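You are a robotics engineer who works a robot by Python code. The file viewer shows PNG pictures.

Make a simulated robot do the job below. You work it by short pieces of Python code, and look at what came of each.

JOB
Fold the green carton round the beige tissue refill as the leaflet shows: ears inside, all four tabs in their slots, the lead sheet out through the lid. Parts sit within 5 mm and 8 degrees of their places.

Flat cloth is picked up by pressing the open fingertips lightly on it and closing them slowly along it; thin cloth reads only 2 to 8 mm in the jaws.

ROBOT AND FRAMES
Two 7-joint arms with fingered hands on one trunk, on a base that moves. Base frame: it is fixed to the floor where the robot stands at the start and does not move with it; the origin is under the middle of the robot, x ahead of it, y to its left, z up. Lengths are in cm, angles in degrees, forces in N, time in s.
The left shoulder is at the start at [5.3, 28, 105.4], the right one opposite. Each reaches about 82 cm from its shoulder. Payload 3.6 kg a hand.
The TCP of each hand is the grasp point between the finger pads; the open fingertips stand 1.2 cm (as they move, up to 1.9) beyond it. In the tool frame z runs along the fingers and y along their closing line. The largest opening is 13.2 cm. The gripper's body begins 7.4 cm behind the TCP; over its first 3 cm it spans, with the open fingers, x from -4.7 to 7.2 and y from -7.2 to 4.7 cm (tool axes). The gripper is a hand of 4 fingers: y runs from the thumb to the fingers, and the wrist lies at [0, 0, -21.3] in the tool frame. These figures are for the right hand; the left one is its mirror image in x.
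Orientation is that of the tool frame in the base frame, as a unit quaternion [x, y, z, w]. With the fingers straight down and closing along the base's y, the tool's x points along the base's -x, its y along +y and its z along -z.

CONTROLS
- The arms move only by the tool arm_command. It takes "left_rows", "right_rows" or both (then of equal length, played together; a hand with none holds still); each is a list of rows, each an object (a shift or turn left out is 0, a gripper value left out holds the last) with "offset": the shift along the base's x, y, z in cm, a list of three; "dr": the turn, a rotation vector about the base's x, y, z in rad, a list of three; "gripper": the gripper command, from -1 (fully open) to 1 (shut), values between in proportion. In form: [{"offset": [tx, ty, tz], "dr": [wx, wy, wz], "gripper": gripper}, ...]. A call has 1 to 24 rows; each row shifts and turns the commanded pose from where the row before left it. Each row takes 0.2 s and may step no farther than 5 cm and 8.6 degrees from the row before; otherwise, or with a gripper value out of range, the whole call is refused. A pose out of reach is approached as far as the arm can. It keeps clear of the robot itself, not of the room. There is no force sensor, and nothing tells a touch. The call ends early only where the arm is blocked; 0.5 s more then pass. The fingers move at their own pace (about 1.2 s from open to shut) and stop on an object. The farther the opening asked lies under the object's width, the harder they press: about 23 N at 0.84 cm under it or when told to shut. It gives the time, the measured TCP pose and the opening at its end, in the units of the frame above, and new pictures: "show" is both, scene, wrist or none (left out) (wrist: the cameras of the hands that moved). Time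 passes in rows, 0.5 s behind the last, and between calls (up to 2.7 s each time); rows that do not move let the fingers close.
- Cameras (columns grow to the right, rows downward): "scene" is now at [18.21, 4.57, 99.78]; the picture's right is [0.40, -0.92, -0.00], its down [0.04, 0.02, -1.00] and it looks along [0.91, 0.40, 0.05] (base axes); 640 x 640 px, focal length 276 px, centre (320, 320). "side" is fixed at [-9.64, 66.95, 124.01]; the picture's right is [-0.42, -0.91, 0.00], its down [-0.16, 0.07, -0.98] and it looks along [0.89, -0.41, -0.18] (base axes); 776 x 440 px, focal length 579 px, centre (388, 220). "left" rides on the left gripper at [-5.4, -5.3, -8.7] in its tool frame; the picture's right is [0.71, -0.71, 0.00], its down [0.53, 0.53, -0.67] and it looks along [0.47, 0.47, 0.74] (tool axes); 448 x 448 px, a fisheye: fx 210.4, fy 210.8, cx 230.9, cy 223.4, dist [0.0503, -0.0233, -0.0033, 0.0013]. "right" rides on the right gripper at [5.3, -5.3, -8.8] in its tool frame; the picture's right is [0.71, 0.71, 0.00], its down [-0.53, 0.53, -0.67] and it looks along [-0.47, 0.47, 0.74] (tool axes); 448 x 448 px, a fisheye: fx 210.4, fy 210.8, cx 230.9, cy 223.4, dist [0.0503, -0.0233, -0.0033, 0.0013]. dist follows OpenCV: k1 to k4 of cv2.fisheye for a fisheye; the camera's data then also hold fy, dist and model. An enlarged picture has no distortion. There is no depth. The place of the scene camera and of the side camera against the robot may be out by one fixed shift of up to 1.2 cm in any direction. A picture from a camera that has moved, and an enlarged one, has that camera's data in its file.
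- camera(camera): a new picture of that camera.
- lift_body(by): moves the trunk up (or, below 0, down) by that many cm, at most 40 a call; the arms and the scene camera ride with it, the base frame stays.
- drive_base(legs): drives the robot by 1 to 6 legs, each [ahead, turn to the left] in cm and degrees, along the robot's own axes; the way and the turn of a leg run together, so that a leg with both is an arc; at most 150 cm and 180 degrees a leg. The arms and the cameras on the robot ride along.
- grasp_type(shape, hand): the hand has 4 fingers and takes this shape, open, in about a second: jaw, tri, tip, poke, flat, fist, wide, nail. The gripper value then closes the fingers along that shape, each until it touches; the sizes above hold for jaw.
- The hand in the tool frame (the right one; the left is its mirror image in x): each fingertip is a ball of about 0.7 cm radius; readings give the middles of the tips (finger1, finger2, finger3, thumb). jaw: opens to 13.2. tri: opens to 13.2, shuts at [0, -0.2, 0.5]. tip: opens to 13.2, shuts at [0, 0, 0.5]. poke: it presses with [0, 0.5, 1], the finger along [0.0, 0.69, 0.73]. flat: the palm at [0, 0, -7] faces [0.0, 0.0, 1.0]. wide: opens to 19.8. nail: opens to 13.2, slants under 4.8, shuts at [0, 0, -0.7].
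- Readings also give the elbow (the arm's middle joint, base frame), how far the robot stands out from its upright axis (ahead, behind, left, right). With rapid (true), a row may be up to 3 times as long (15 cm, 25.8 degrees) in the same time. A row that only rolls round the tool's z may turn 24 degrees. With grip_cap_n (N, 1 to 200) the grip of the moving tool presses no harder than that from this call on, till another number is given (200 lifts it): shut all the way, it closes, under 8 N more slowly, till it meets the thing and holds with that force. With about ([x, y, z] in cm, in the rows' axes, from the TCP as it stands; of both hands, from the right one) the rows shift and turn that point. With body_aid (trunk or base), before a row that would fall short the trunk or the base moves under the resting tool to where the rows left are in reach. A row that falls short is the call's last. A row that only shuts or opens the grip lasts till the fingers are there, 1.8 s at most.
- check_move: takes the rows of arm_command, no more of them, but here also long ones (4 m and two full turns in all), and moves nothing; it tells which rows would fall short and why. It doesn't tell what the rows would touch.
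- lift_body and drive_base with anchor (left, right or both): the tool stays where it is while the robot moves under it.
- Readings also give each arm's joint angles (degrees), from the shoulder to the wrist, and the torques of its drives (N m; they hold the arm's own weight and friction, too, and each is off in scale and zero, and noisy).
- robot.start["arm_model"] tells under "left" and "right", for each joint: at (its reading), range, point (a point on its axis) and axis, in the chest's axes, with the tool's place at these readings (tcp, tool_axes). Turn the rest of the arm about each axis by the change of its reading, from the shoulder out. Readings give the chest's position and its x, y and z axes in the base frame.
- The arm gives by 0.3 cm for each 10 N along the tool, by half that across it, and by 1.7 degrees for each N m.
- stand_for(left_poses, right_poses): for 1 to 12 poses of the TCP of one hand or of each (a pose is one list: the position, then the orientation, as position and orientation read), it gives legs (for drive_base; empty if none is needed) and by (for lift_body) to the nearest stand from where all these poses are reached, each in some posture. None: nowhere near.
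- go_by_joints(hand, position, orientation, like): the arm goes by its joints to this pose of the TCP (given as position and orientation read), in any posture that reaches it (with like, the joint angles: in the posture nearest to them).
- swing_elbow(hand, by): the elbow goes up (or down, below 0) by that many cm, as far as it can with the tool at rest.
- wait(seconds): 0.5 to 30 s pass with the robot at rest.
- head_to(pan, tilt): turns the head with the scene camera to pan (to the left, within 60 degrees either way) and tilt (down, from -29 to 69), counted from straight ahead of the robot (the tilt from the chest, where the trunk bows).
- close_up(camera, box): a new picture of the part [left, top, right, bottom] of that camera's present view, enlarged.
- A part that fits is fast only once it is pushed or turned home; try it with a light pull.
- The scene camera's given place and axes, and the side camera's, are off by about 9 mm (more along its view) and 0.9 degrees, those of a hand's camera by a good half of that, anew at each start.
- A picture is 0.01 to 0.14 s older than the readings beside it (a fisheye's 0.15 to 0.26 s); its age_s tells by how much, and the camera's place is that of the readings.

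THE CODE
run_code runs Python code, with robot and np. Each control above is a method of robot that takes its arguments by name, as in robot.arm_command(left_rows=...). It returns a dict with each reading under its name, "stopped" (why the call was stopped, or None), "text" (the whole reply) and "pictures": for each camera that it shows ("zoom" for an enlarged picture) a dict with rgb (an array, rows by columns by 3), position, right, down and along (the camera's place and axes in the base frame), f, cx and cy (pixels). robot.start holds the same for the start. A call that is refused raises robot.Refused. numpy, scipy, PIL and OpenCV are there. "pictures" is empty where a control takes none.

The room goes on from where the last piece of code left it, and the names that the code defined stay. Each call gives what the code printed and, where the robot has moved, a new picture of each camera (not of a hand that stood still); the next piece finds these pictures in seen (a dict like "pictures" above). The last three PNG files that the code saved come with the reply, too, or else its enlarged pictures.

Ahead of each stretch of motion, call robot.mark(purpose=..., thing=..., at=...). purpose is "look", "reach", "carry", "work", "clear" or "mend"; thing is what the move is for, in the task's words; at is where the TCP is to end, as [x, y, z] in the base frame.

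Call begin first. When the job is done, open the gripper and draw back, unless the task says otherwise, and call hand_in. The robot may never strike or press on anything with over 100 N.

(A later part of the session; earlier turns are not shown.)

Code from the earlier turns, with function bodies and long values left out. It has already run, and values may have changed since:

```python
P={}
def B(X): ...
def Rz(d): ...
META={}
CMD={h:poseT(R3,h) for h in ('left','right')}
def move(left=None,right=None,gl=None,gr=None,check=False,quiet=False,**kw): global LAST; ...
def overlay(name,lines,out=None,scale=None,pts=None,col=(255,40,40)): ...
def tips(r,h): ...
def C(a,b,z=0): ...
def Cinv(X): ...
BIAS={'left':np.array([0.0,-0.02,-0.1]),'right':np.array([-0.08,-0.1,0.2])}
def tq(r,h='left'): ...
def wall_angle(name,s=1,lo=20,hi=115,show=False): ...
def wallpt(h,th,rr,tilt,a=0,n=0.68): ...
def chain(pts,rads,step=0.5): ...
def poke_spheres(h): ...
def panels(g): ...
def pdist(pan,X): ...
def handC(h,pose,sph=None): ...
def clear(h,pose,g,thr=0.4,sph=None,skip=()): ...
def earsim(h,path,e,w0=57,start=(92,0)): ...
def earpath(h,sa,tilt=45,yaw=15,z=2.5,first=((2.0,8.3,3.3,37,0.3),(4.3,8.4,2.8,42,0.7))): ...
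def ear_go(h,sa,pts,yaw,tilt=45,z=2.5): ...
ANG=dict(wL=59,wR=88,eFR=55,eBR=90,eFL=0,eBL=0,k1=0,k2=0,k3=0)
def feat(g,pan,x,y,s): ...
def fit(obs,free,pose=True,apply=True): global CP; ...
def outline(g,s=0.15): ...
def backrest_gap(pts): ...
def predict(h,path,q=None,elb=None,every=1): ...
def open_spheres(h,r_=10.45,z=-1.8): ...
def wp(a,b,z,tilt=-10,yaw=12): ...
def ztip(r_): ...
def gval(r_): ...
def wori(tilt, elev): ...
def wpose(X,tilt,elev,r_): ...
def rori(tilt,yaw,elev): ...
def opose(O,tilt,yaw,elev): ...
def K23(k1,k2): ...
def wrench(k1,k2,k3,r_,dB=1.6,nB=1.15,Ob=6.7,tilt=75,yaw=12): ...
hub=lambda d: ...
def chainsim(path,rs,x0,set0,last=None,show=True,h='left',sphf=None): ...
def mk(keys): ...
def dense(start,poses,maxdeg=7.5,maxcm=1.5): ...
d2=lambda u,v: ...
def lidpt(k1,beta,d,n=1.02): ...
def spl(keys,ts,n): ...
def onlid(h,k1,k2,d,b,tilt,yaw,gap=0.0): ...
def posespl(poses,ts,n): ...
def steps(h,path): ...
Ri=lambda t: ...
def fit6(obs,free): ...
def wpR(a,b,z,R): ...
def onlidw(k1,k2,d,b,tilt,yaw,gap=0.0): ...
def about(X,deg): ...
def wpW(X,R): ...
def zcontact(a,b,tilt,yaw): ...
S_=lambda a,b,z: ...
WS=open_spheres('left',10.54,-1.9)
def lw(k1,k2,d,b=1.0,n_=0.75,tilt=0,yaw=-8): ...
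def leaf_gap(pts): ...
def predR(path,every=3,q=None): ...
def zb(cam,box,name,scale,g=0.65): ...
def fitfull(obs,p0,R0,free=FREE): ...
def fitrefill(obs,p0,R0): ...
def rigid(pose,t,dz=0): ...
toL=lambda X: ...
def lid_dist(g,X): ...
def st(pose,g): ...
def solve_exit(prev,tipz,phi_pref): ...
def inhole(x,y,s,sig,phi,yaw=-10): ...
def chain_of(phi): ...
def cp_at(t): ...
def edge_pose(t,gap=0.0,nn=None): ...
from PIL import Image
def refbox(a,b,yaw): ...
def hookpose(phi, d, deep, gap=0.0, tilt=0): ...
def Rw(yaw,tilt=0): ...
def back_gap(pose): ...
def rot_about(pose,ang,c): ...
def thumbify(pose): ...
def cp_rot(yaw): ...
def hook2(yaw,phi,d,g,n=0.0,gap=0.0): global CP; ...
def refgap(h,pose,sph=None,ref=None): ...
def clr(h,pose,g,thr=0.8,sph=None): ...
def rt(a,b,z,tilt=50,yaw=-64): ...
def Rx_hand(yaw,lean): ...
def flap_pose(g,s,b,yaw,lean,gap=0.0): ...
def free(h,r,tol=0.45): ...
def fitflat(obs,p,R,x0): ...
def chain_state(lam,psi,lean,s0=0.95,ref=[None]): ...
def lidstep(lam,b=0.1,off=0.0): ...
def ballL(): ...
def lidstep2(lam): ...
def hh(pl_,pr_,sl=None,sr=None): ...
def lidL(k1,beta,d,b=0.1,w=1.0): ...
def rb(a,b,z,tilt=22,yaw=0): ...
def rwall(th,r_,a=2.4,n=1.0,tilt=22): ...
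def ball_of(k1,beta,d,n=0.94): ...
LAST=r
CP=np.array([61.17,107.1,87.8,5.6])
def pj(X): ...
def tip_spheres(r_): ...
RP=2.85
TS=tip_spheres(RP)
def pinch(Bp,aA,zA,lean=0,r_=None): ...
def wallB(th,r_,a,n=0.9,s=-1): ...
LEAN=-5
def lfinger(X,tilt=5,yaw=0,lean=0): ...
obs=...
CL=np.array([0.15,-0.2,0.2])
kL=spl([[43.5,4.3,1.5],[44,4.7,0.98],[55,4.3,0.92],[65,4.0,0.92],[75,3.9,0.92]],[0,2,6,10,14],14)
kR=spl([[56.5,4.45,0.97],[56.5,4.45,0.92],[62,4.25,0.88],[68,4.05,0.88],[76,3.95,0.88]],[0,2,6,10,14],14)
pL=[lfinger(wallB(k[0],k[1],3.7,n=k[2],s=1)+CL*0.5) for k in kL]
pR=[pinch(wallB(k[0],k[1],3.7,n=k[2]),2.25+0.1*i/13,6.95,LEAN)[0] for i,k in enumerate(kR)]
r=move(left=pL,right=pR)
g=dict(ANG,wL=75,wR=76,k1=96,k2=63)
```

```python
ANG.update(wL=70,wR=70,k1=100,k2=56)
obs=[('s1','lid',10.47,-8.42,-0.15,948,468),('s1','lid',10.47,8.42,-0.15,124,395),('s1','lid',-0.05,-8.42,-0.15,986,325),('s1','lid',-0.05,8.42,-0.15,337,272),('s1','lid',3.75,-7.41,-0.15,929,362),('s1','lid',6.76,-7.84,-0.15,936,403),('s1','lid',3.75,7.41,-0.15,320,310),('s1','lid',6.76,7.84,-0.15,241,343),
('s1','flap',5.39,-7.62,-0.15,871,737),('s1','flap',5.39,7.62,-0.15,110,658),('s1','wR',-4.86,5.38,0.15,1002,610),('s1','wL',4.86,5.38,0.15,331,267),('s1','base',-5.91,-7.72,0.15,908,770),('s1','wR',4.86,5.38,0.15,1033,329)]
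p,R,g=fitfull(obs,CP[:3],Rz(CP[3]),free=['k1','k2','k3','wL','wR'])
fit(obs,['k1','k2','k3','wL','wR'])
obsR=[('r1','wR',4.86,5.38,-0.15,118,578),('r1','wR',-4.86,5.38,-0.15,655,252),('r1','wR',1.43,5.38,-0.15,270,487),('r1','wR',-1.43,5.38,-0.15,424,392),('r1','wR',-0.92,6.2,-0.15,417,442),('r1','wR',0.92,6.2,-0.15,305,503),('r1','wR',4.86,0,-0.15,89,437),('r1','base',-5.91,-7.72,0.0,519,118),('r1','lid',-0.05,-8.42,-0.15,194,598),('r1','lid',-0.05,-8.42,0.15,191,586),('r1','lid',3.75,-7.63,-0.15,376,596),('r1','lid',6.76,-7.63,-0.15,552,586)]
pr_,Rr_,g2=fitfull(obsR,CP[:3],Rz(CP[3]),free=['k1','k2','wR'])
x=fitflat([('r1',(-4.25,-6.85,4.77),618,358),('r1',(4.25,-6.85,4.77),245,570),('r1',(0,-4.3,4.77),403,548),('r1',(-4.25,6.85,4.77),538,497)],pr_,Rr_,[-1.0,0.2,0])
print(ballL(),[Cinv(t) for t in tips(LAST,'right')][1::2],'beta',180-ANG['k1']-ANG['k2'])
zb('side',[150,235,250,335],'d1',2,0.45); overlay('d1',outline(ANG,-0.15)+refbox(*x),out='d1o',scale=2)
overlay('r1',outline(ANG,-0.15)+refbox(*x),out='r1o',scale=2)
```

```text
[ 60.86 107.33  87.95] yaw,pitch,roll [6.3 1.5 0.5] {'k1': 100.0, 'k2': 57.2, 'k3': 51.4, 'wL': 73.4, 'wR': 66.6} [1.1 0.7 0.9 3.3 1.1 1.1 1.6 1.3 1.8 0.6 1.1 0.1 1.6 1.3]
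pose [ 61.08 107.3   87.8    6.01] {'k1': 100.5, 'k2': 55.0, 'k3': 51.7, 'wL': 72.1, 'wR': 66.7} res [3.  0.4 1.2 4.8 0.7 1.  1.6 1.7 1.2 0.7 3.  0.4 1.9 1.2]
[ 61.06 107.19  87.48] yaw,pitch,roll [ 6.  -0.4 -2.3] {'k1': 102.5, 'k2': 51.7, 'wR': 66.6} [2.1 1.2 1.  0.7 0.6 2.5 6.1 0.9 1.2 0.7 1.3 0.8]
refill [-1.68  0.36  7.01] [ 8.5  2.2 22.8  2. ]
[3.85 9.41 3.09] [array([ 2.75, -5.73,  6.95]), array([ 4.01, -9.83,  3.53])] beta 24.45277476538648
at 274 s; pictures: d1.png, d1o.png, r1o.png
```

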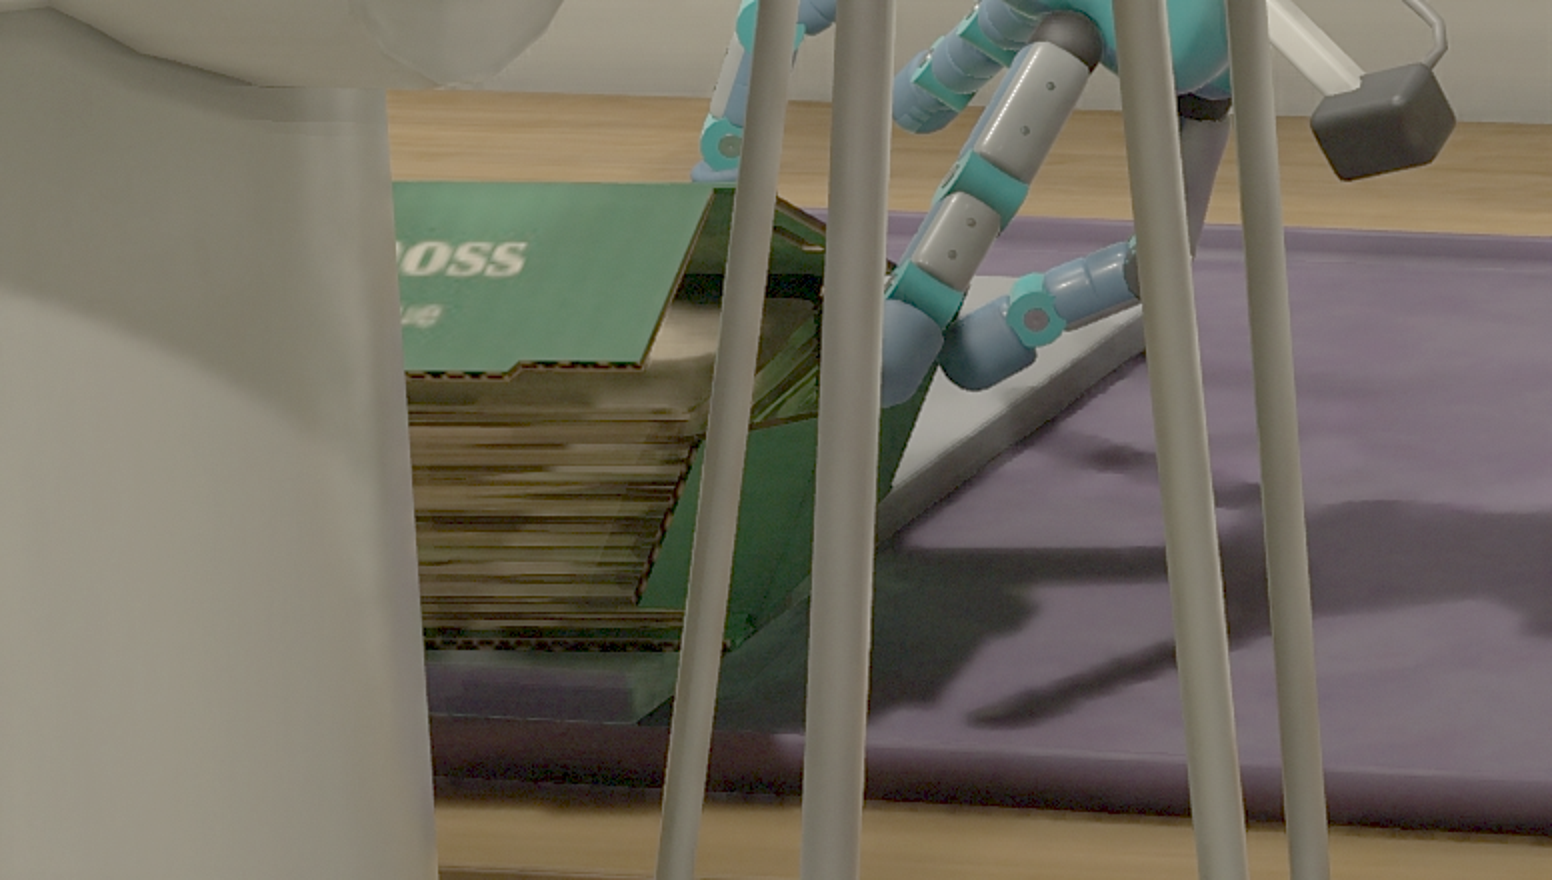

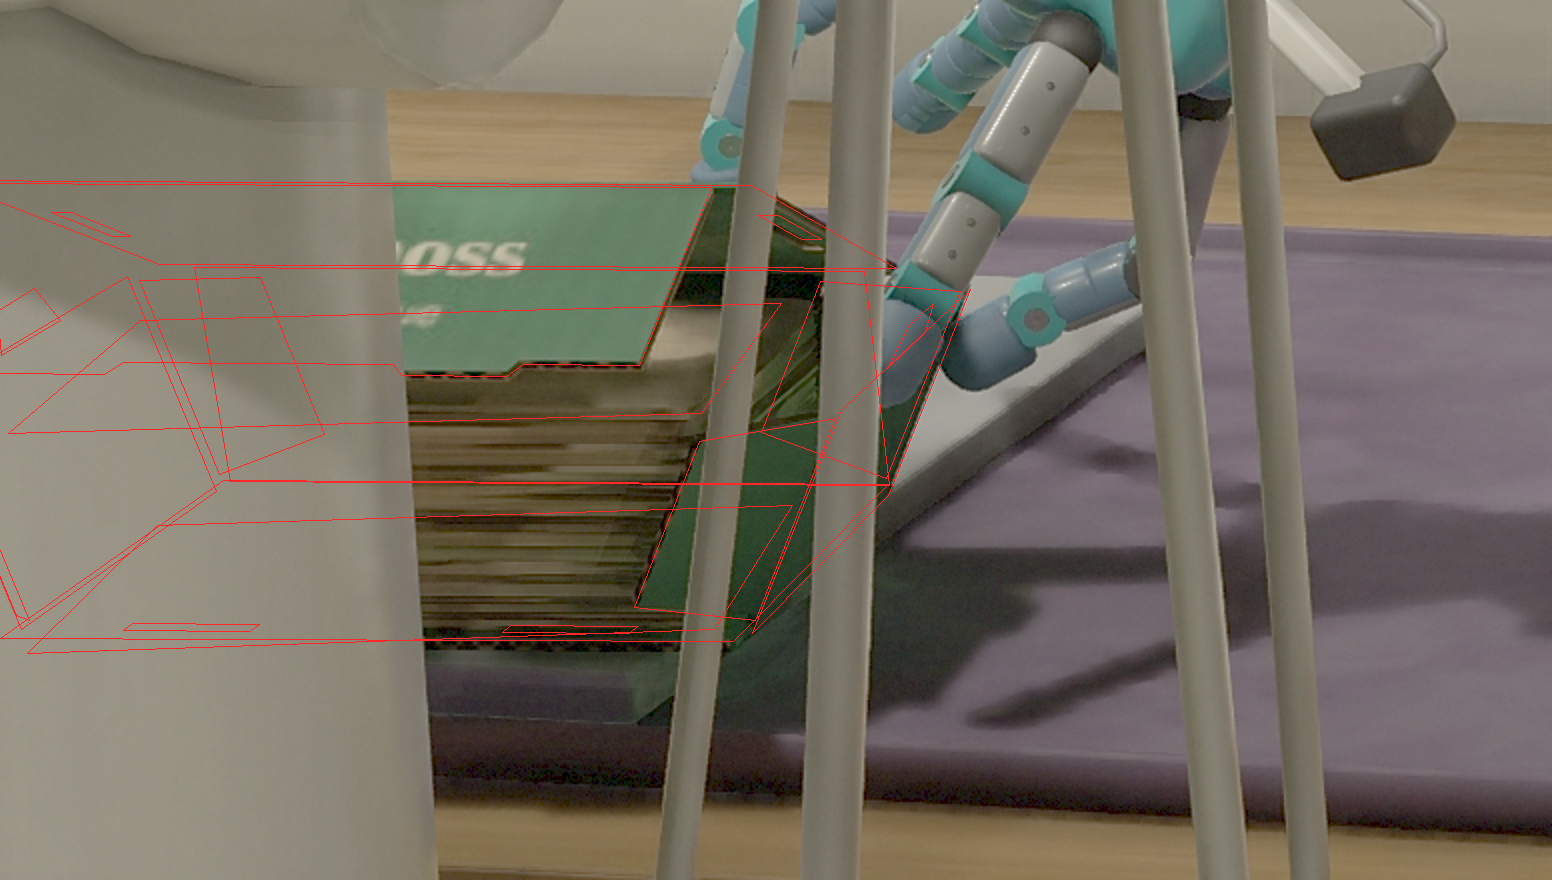

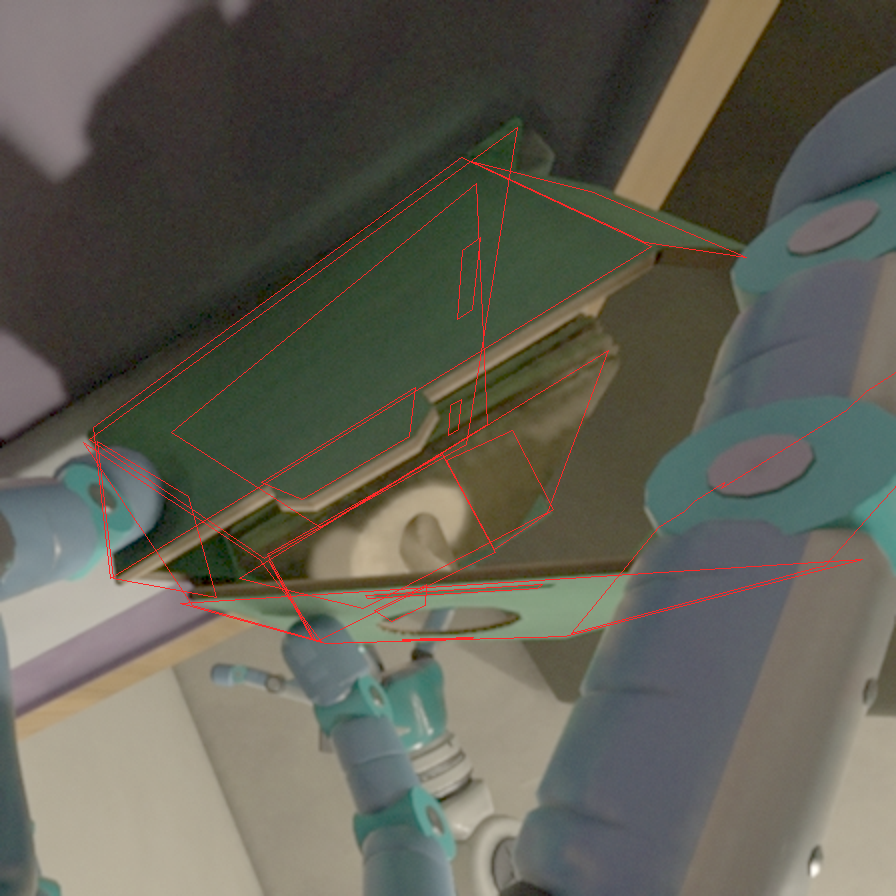

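```python
CP=np.array([61.05,107.3,87.8,6.0]); REF=[-0.85,0.15,0]
Bc=Cinv(CMD['right'][0]+BIAS['right']+CMD['right'][1]@[0,-RP,0.5]); Ac=Cinv(CMD['right'][0]+BIAS['right']+CMD['right'][1]@[0,RP,0.5]); print(Bc,Ac)
def lid_from_A(k1,a,z,n=0.9):
    K2=K23(k1,0)[0]; v=np.array([K2[0]-a,z-K2[1]]); L=np.hypot(*v); return np.degrees(np.arctan2(v[1],v[0])-np.arcsin(n/L)),np.sqrt(L*L-n*n)
for aA,zA in [(2.75,6.95),(3.3,7.6),(3.9,8.05)]:
    print(aA,zA,[(k,np.round(lid_from_A(k,aA,zA),1)) for k in (100,95,91,87)])
for lean in (-5,3,10):
    for th,k1 in ((68,96),(78,92),(90,91)):
        be,_=lid_from_A(k1,3.9,8.05); g=dict(ANG,wR=th,k1=k1,k2=180-k1-be,eBR=100)
        ps,A=pinch(wallB(th,4.3,4.0,n=0.8),3.9,8.05,lean); X,rad,N=handC('right',ps,TS); w=ps[0]+ps[1]@[0,0,-21.3]
        print(lean,th,A,'x+',X[N=='fx+'][-1],clr('right',ps,g,0.9,TS),round(np.linalg.norm(w-[25,63.8,135]),1))
```

```text
[ 3.71 -9.74  3.5 ] [ 2.41 -5.4   6.95]
2.75 6.95 [(100, array([24.1,  2. ])), (95, array([18.1,  2.4])), (91, array([15.2,  2.7])), (87, array([13.4,  3. ]))]
3.3 7.6 [(100, array([46.5,  2.3])), (95, array([37.8,  2.5])), (91, array([32.6,  2.7])), (87, array([28.8,  3. ]))]
3.9 8.05 [(100, array([63.9,  2.6])), (95, array([54.4,  2.7])), (91, array([47.8,  2.8])), (87, array([42.5,  3. ]))]
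-5 68 [ 3.9  -6.47  8.05] x+ [-5.51 -8.89  6.12] {'fx+-wR': 0.64, 'th-wR': -0.05, 'fx+-eFR': 0.49, 'th-eBR': 0.29, 'f2-lid': -0.02} 53.3
-5 78 [ 3.9  -5.39  8.05] x+ [-5.51 -7.95  6.33] {'fx+-wR': 0.63, 'th-wR': -0.05, 'fx+-eFR': 0.58, 'th-eBR': 0.28, 'f2-lid': -0.01} 53.0
-5 90 [ 3.9  -4.26  8.05] x+ [-5.52 -6.91  6.48] {'fx+-wR': 0.65, 'th-wR': -0.06, 'fx+-eFR': 0.74, 'th-eBR': 0.28, 'th-back': 0.49, 'f2-lid': -0.01, 'th-lid': 0.68} 53.0
3 68 [ 3.9  -6.47  8.05] x+ [-5.32 -9.92  6.93] {'th-wR': -0.05, 'th-eBR': 0.28, 'f2-lid': -0.02} 55.7
3 78 [ 3.9  -5.39  8.05] x+ [-5.33 -8.9   7.23] {'th-wR': -0.05, 'th-eBR': 0.28, 'f2-lid': -0.01} 55.4
3 90 [ 3.9  -4.26  8.05] x+ [-5.33 -7.8   7.44] {'th-wR': -0.06, 'th-eBR': 0.27, 'th-back': 0.49, 'f2-lid': -0.01, 'th-lid': 0.68} 55.5
10 68 [ 3.9  -6.47  8.05] x+ [ -5.01 -10.8    7.62] {'th-wR': -0.05, 'th-eBR': 0.28, 'f2-lid': -0.01} 58.1
10 78 [ 3.9  -5.39  8.05] x+ [-5.02 -9.71  8.01] {'th-wR': -0.05, 'th-eBR': 0.28, 'f2-lid': -0.0} 57.8
10 90 [ 3.9  -4.26  8.05] x+ [-5.03 -8.55  8.27] {'th-wR': -0.06, 'th-eBR': 0.27, 'th-back': 0.48, 'f2-lid': -0.0, 'th-lid': 0.66} 57.9
at 274 s; pictures: none, as the robot has not moved
```

```python
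ks=spl([[2.41,6.95,-5,3.5],[3.0,7.6,-1,3.58],[3.55,8.05,3,3.65]],[0,3,6],6)
pR=[pinch([3.7,-9.74,k[3]],k[0],k[1],k[2])[0] for k in ks]; print(steps('right',pR))
r=move(right=pR); print(ballL(),[Cinv(t) for t in tips(r,'right')][1::2])
g=dict(ANG,k1=93,k2=36)
zb('scene',[150,170,390,410],'s1',2,0.5); overlay('s1',outline(g,-0.15)+refbox(*REF),out='s1o',scale=2)
zb('right',[160,70,400,310],'r1',2,0.42)
```

```text
[0.2 3.3]
t 276.0 stopped None chest z 134.64
left [ 63.13 127.1   88.21] err [-0.04 -0.19  0.03] [ 0.05 -0.09 -0.15] w 19.68 elbow [ 45.01 140.   129.55] j [64.2, 55.2, -103.0, 81.5, -88.9, 43.2, 42.3]
right [65.61 99.31 93.9 ] err [ 0.1  -0.22  0.13] [ 0.19  0.39 -0.16] w 4.33 elbow [ 52.93  66.67 124.12] j [70.9, 13.2, -104.5, 49.2, -15.0, 38.9, 81.2]
[4.06 9.08 3.3 ] [array([ 3.57, -6.3 ,  7.87]), array([ 3.73, -9.85,  3.53])]
at 276 s; pictures: scene, right, side, s1.png, s1o.png, r1.png
```

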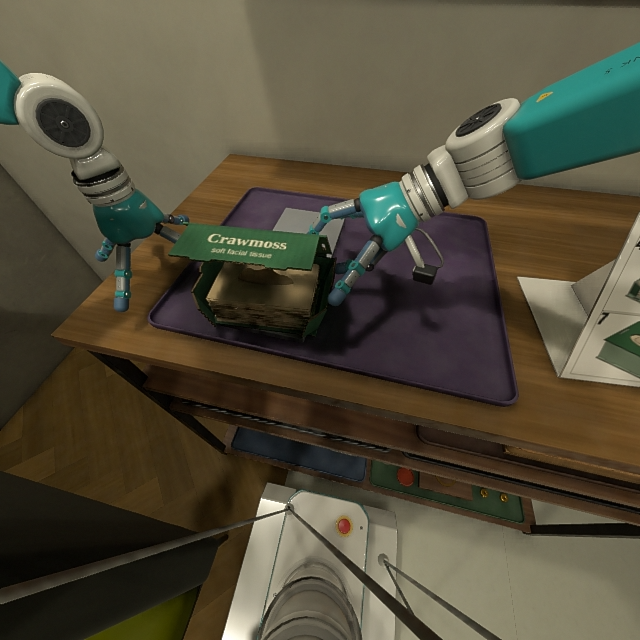

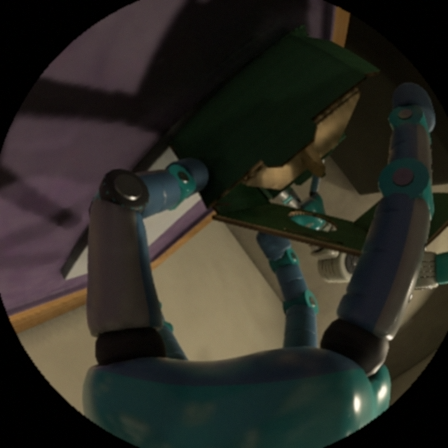

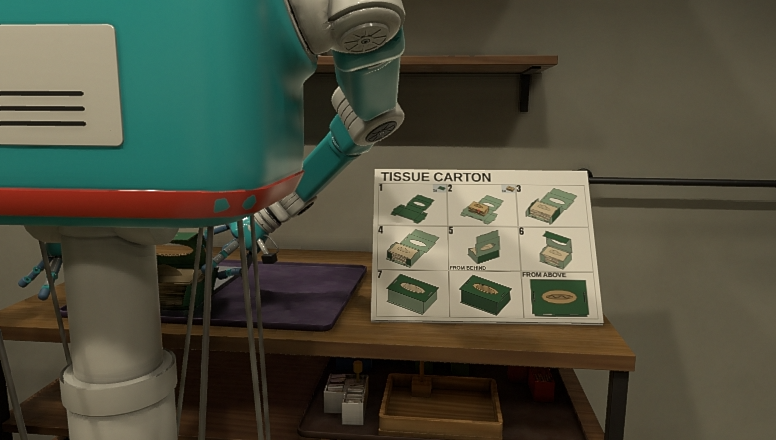

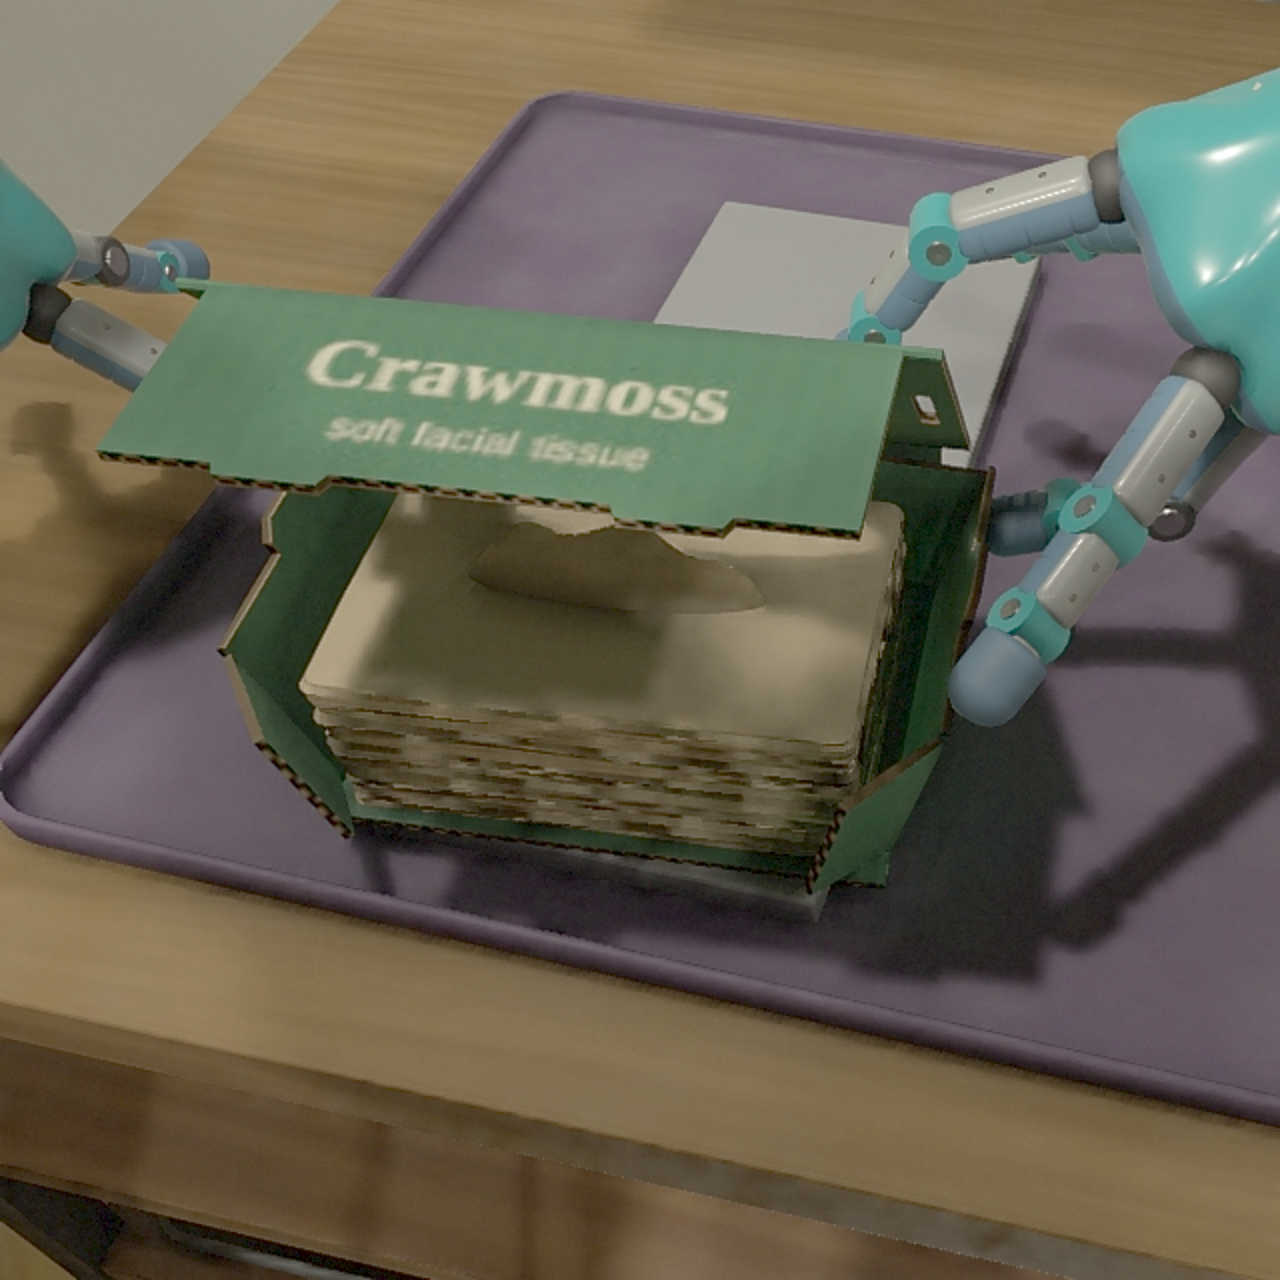

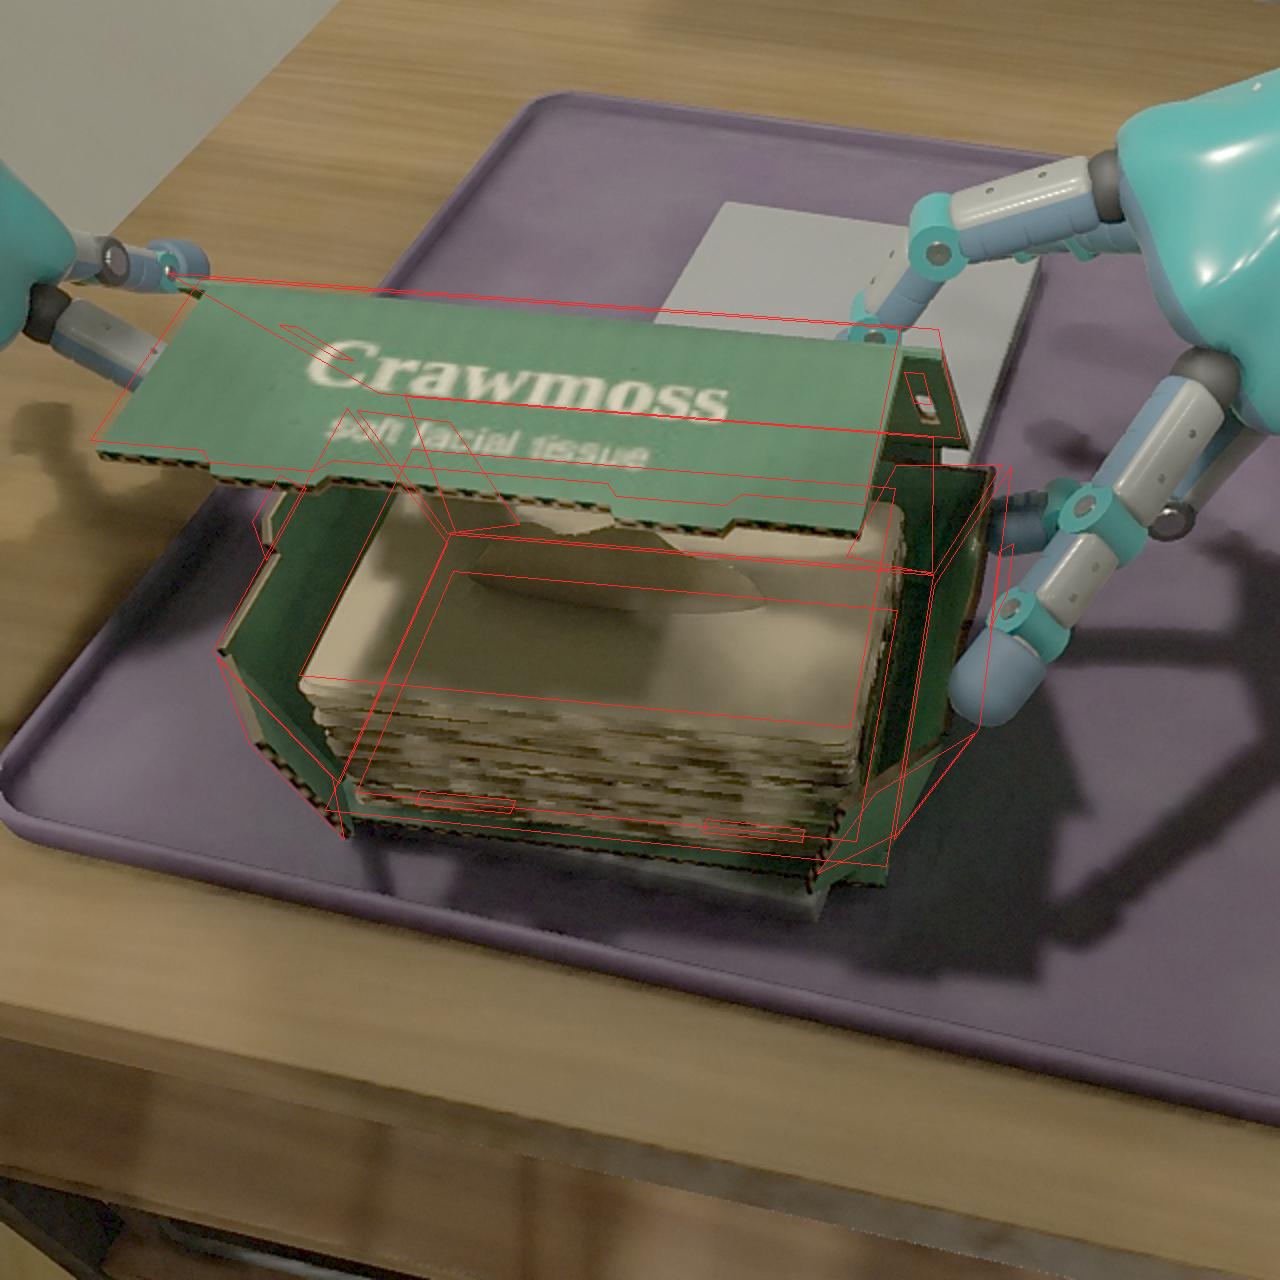

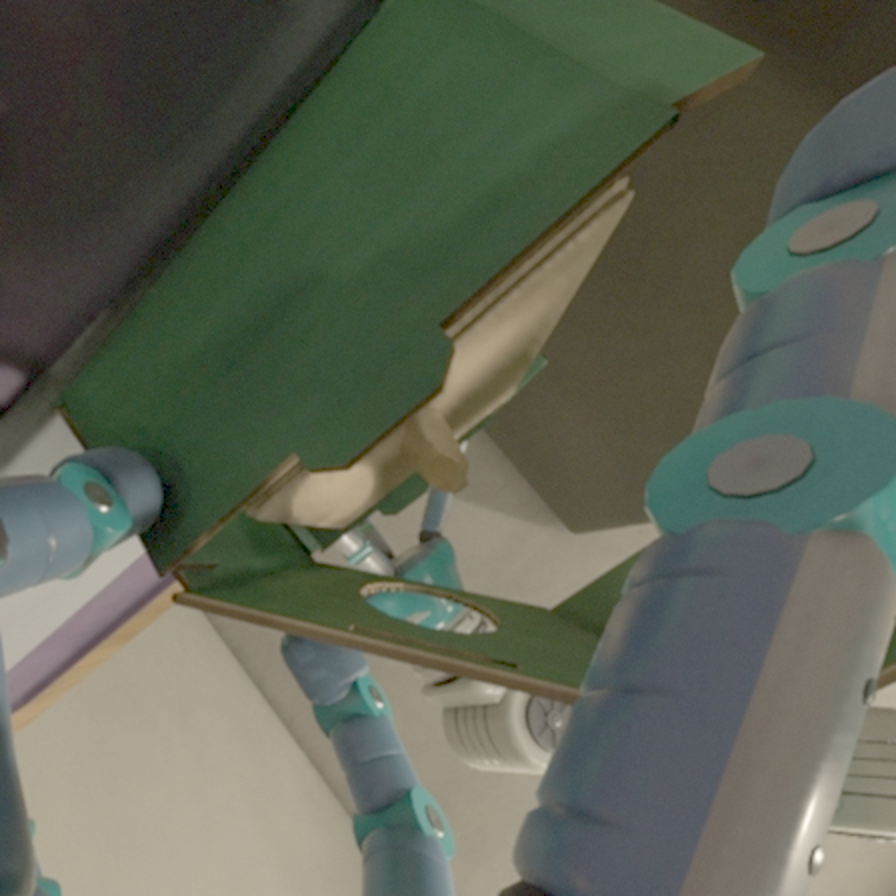

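```python
print(META['s1'], P['s1']['rgb'].shape, P['s1']['f'], P['s1']['cx'], P['s1']['cy'])
r=robot.camera(camera='scene'); Image.fromarray(r['pictures']['scene']['rgb']).resize((1280,1280),Image.BICUBIC).save('a.png')
r=robot.camera(camera='right'); Image.fromarray(r['pictures']['right']['rgb']).resize((896,896),Image.BICUBIC).save('b.png')
r=robot.camera(camera='left'); Image.fromarray(r['pictures']['left']['rgb']).resize((896,896),Image.BICUBIC).save('c.png')
```

```text
('scene', 's1') (640, 640, 3) 736.4 453.3 400.0
at 276 s; pictures: a.png, b.png, c.png
```

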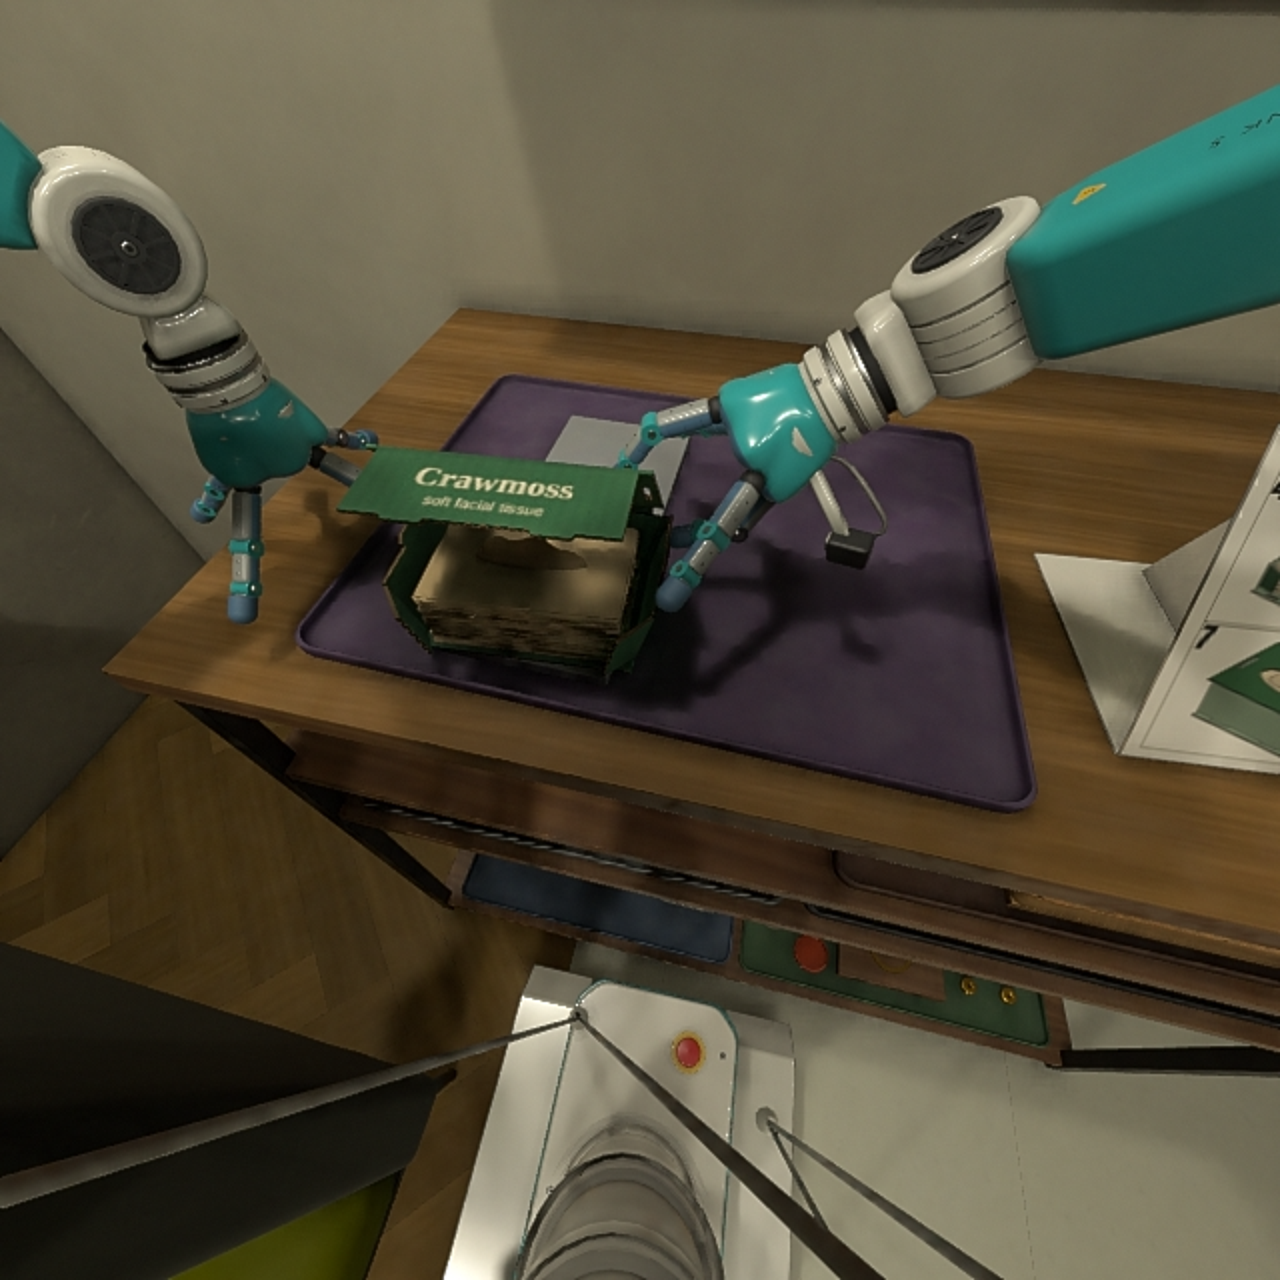

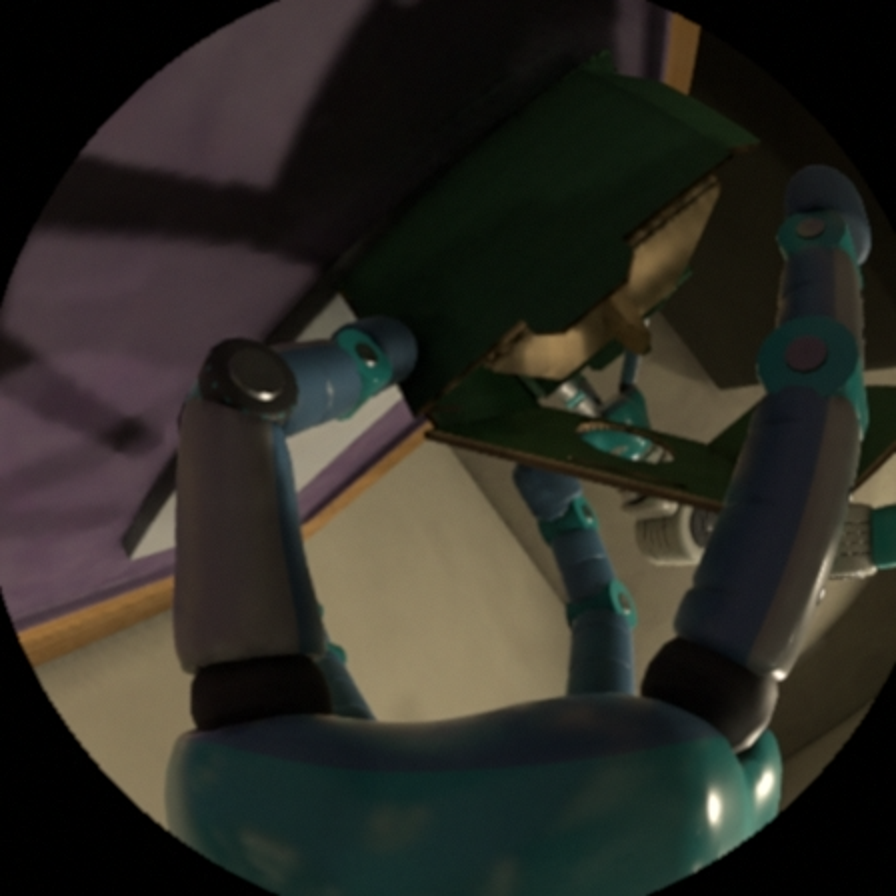

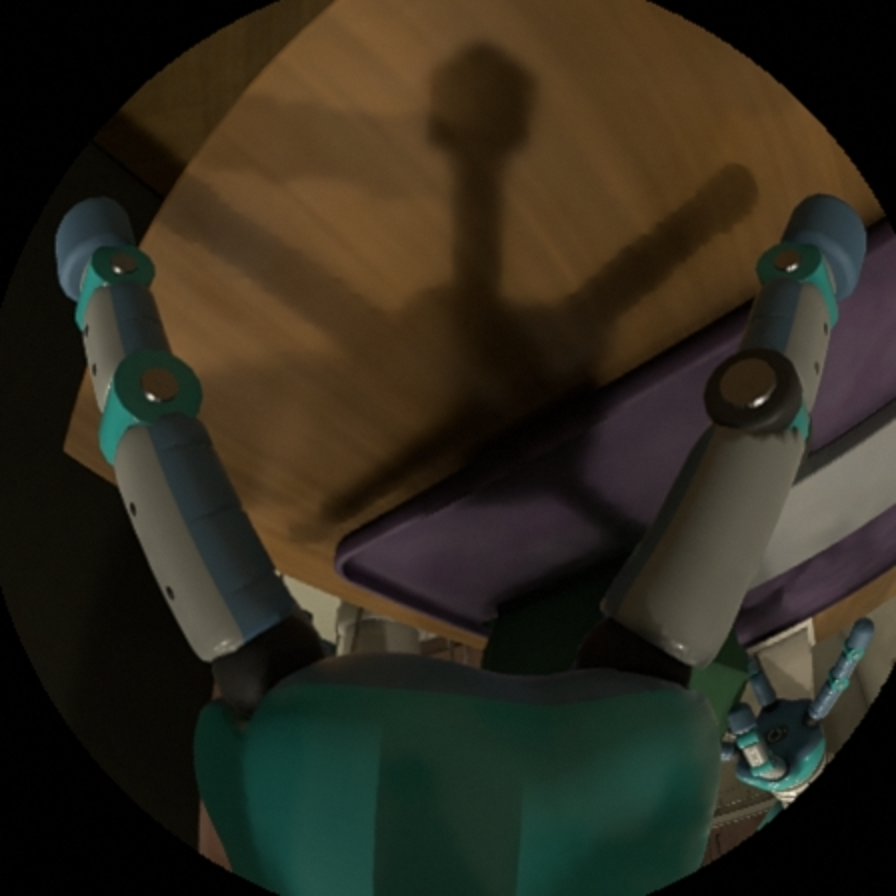

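```python
zb('scene',[160,205,350,355],'s1',2,0.65)
print(P['s1']['rgb'].shape)
zb('right',[140,10,440,310],'r1',2,0.55)
print(P['r1']['rgb'].shape, P['r1'].get('model'))
print(LAST['right_fingertips'], LAST['left_fingertips'])
print([Cinv(t).round(2) for t in tips(LAST,'right')]); print([Cinv(t).round(2) for t in tips(LAST,'left')])
```

```text
(640, 640, 3)
(448, 448, 3) None
[[9.65, 0.06, -1.01], [0.04, 2.71, 0.53], [-9.79, -0.02, -1.04], [-0.01, -2.89, 0.52]] [[-10.41, -0.08, -1.82], [-0.05, 10.4, -1.77], [10.56, -0.07, -1.8], [0.01, -10.46, -1.91]]
[array([-5.82, -9.92,  7.16]), array([ 3.57, -6.3 ,  7.87]), array([13.55, -8.46,  6.36]), array([ 3.73, -9.85,  3.53])]
[array([ 4.35, 30.  ,  1.32]), array([-6.26, 19.81,  2.15]), array([4.07, 9.11, 3.12]), array([14.59, 19.49,  2.33])]
at 276 s; pictures: s1.png, r1.png
```

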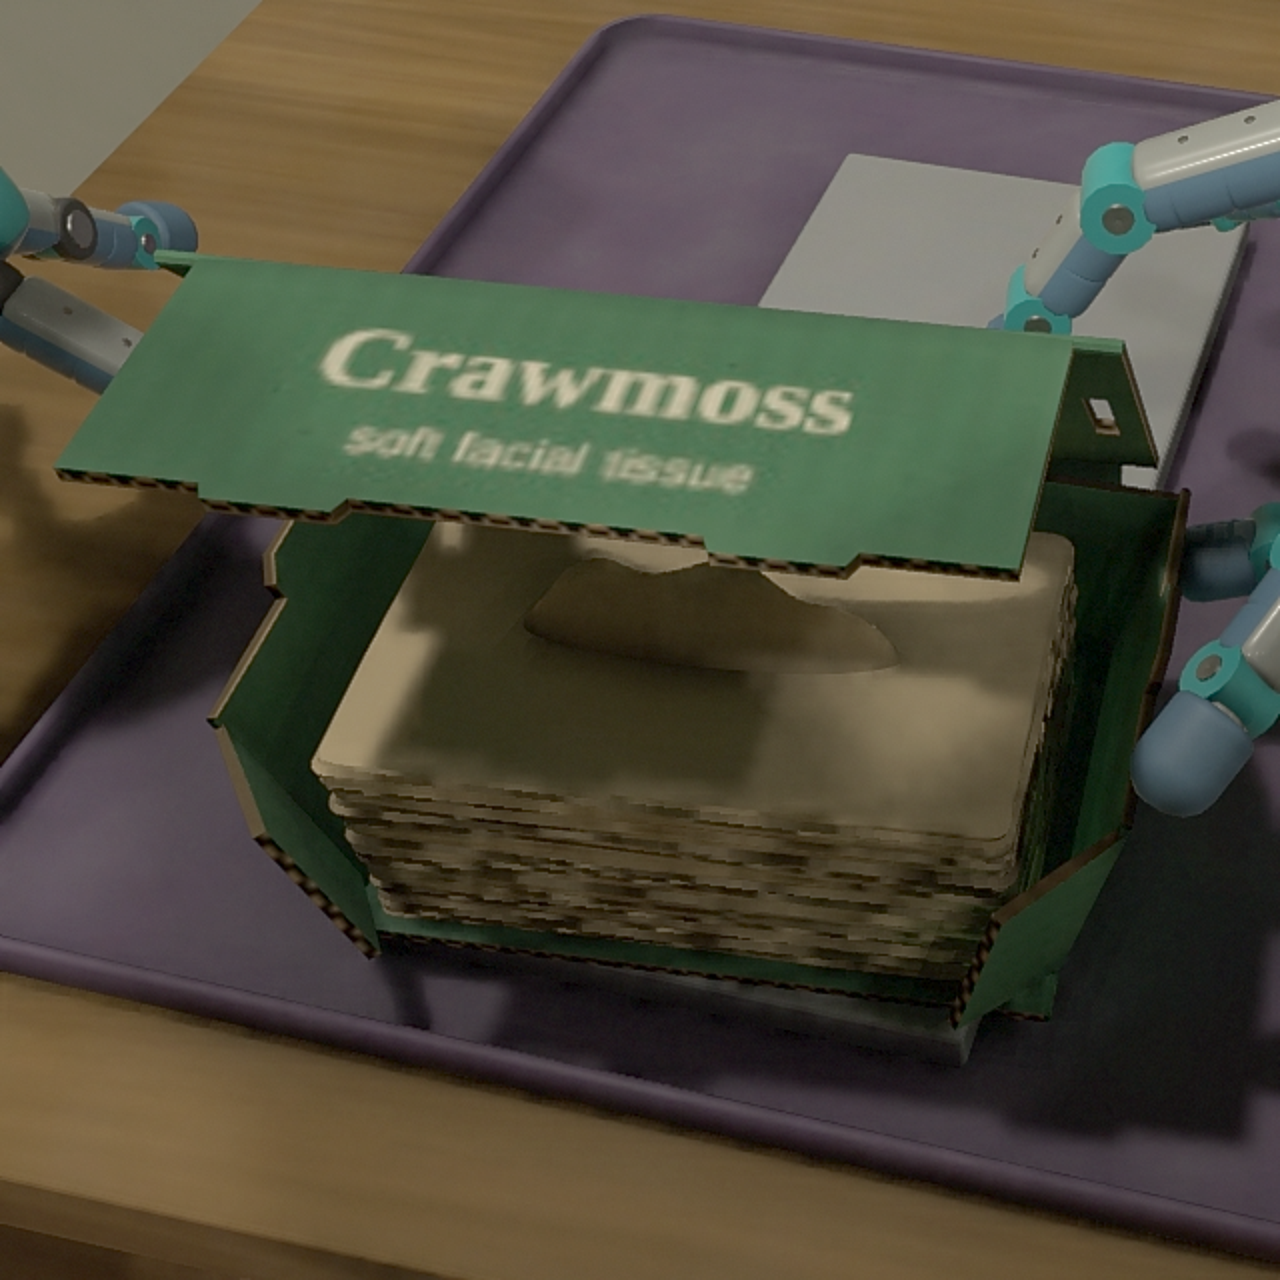

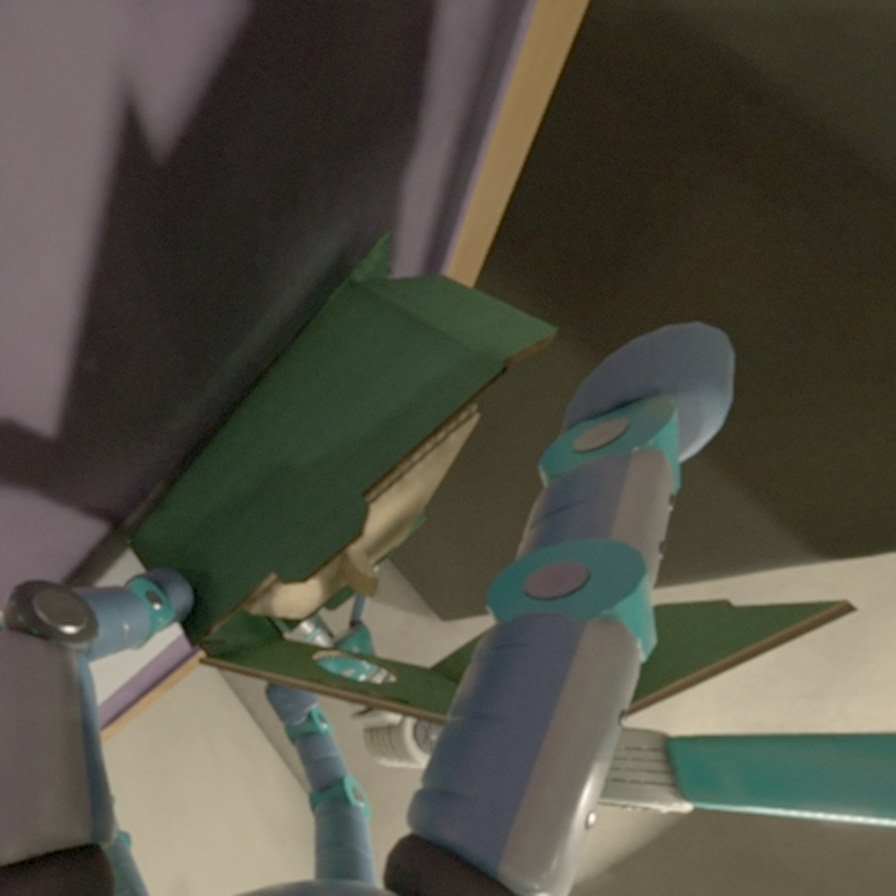

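```python
ANG.update(k1=92,k2=36,k3=51,wL=73,wR=76)
obs=[('s1','lid',10.47,8.42,-0.15,155,251),('s1','lid',10.47,-8.42,-0.15,1123,341),('s1','lid',-0.05,-8.42,0.0,1157,466),
('s1','flap',5.39,7.62,-0.15,56,468),('s1','flap',5.39,-7.62,-0.15,1020,570),
('s1','wL',-4.86,5.38,0,211,720),('s1','wR',-4.86,5.38,-0.15,1132,826),('s1','wR',4.86,5.38,-0.15,1190,491),
('s1','base',-5.91,-7.72,-0.15,1049,1018),('s1','base',-5.91,7.72,-0.15,379,936),
('r1','wR',-4.86,5.38,-0.15,507,362),('r1','wR',4.86,5.38,-0.15,195,645),('r1','wR',-0.92,6.2,-0.15,362,535),('r1','wR',0.92,6.2,-0.15,305,580),
('r1','base',-5.91,-7.72,-0.15,388,233),('r1','wR',4.86,0,-0.15,130,543)]
fit(obs,['k1','k2','k3','wL','wR'])
overlay('s1',outline(ANG,0.0)+refbox(*REF),out='a',scale=2,pts=[(t,0.75) for t in tips(LAST,'right')])
overlay('r1',outline(ANG,-0.15)+refbox(*REF),out='b',scale=2,pts=[(t,0.75) for t in tips(LAST,'right')[1:4:2]])
print([Cinv(t).round(2) for t in tips(LAST,'right')]); print(ballL())
```

```text
pose [ 60.8  107.1   87.8    4.42] {'k1': 90.0, 'k2': 40.5, 'k3': 51.6, 'wL': 72.8, 'wR': 75.1} res [ 1.2  0.8  0.5  1.2  0.6  1.2  1.   0.4  0.9 17.   0.8  3.2  2.2  1.9  2.4  3.3]
[array([-5.29, -9.9 ,  7.16]), array([ 4.  , -6.02,  7.87]), array([14.03, -7.91,  6.36]), array([ 4.26, -9.56,  3.53])]
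[4.07 9.36 3.3 ]
at 276 s; pictures: a.png, b.png
```

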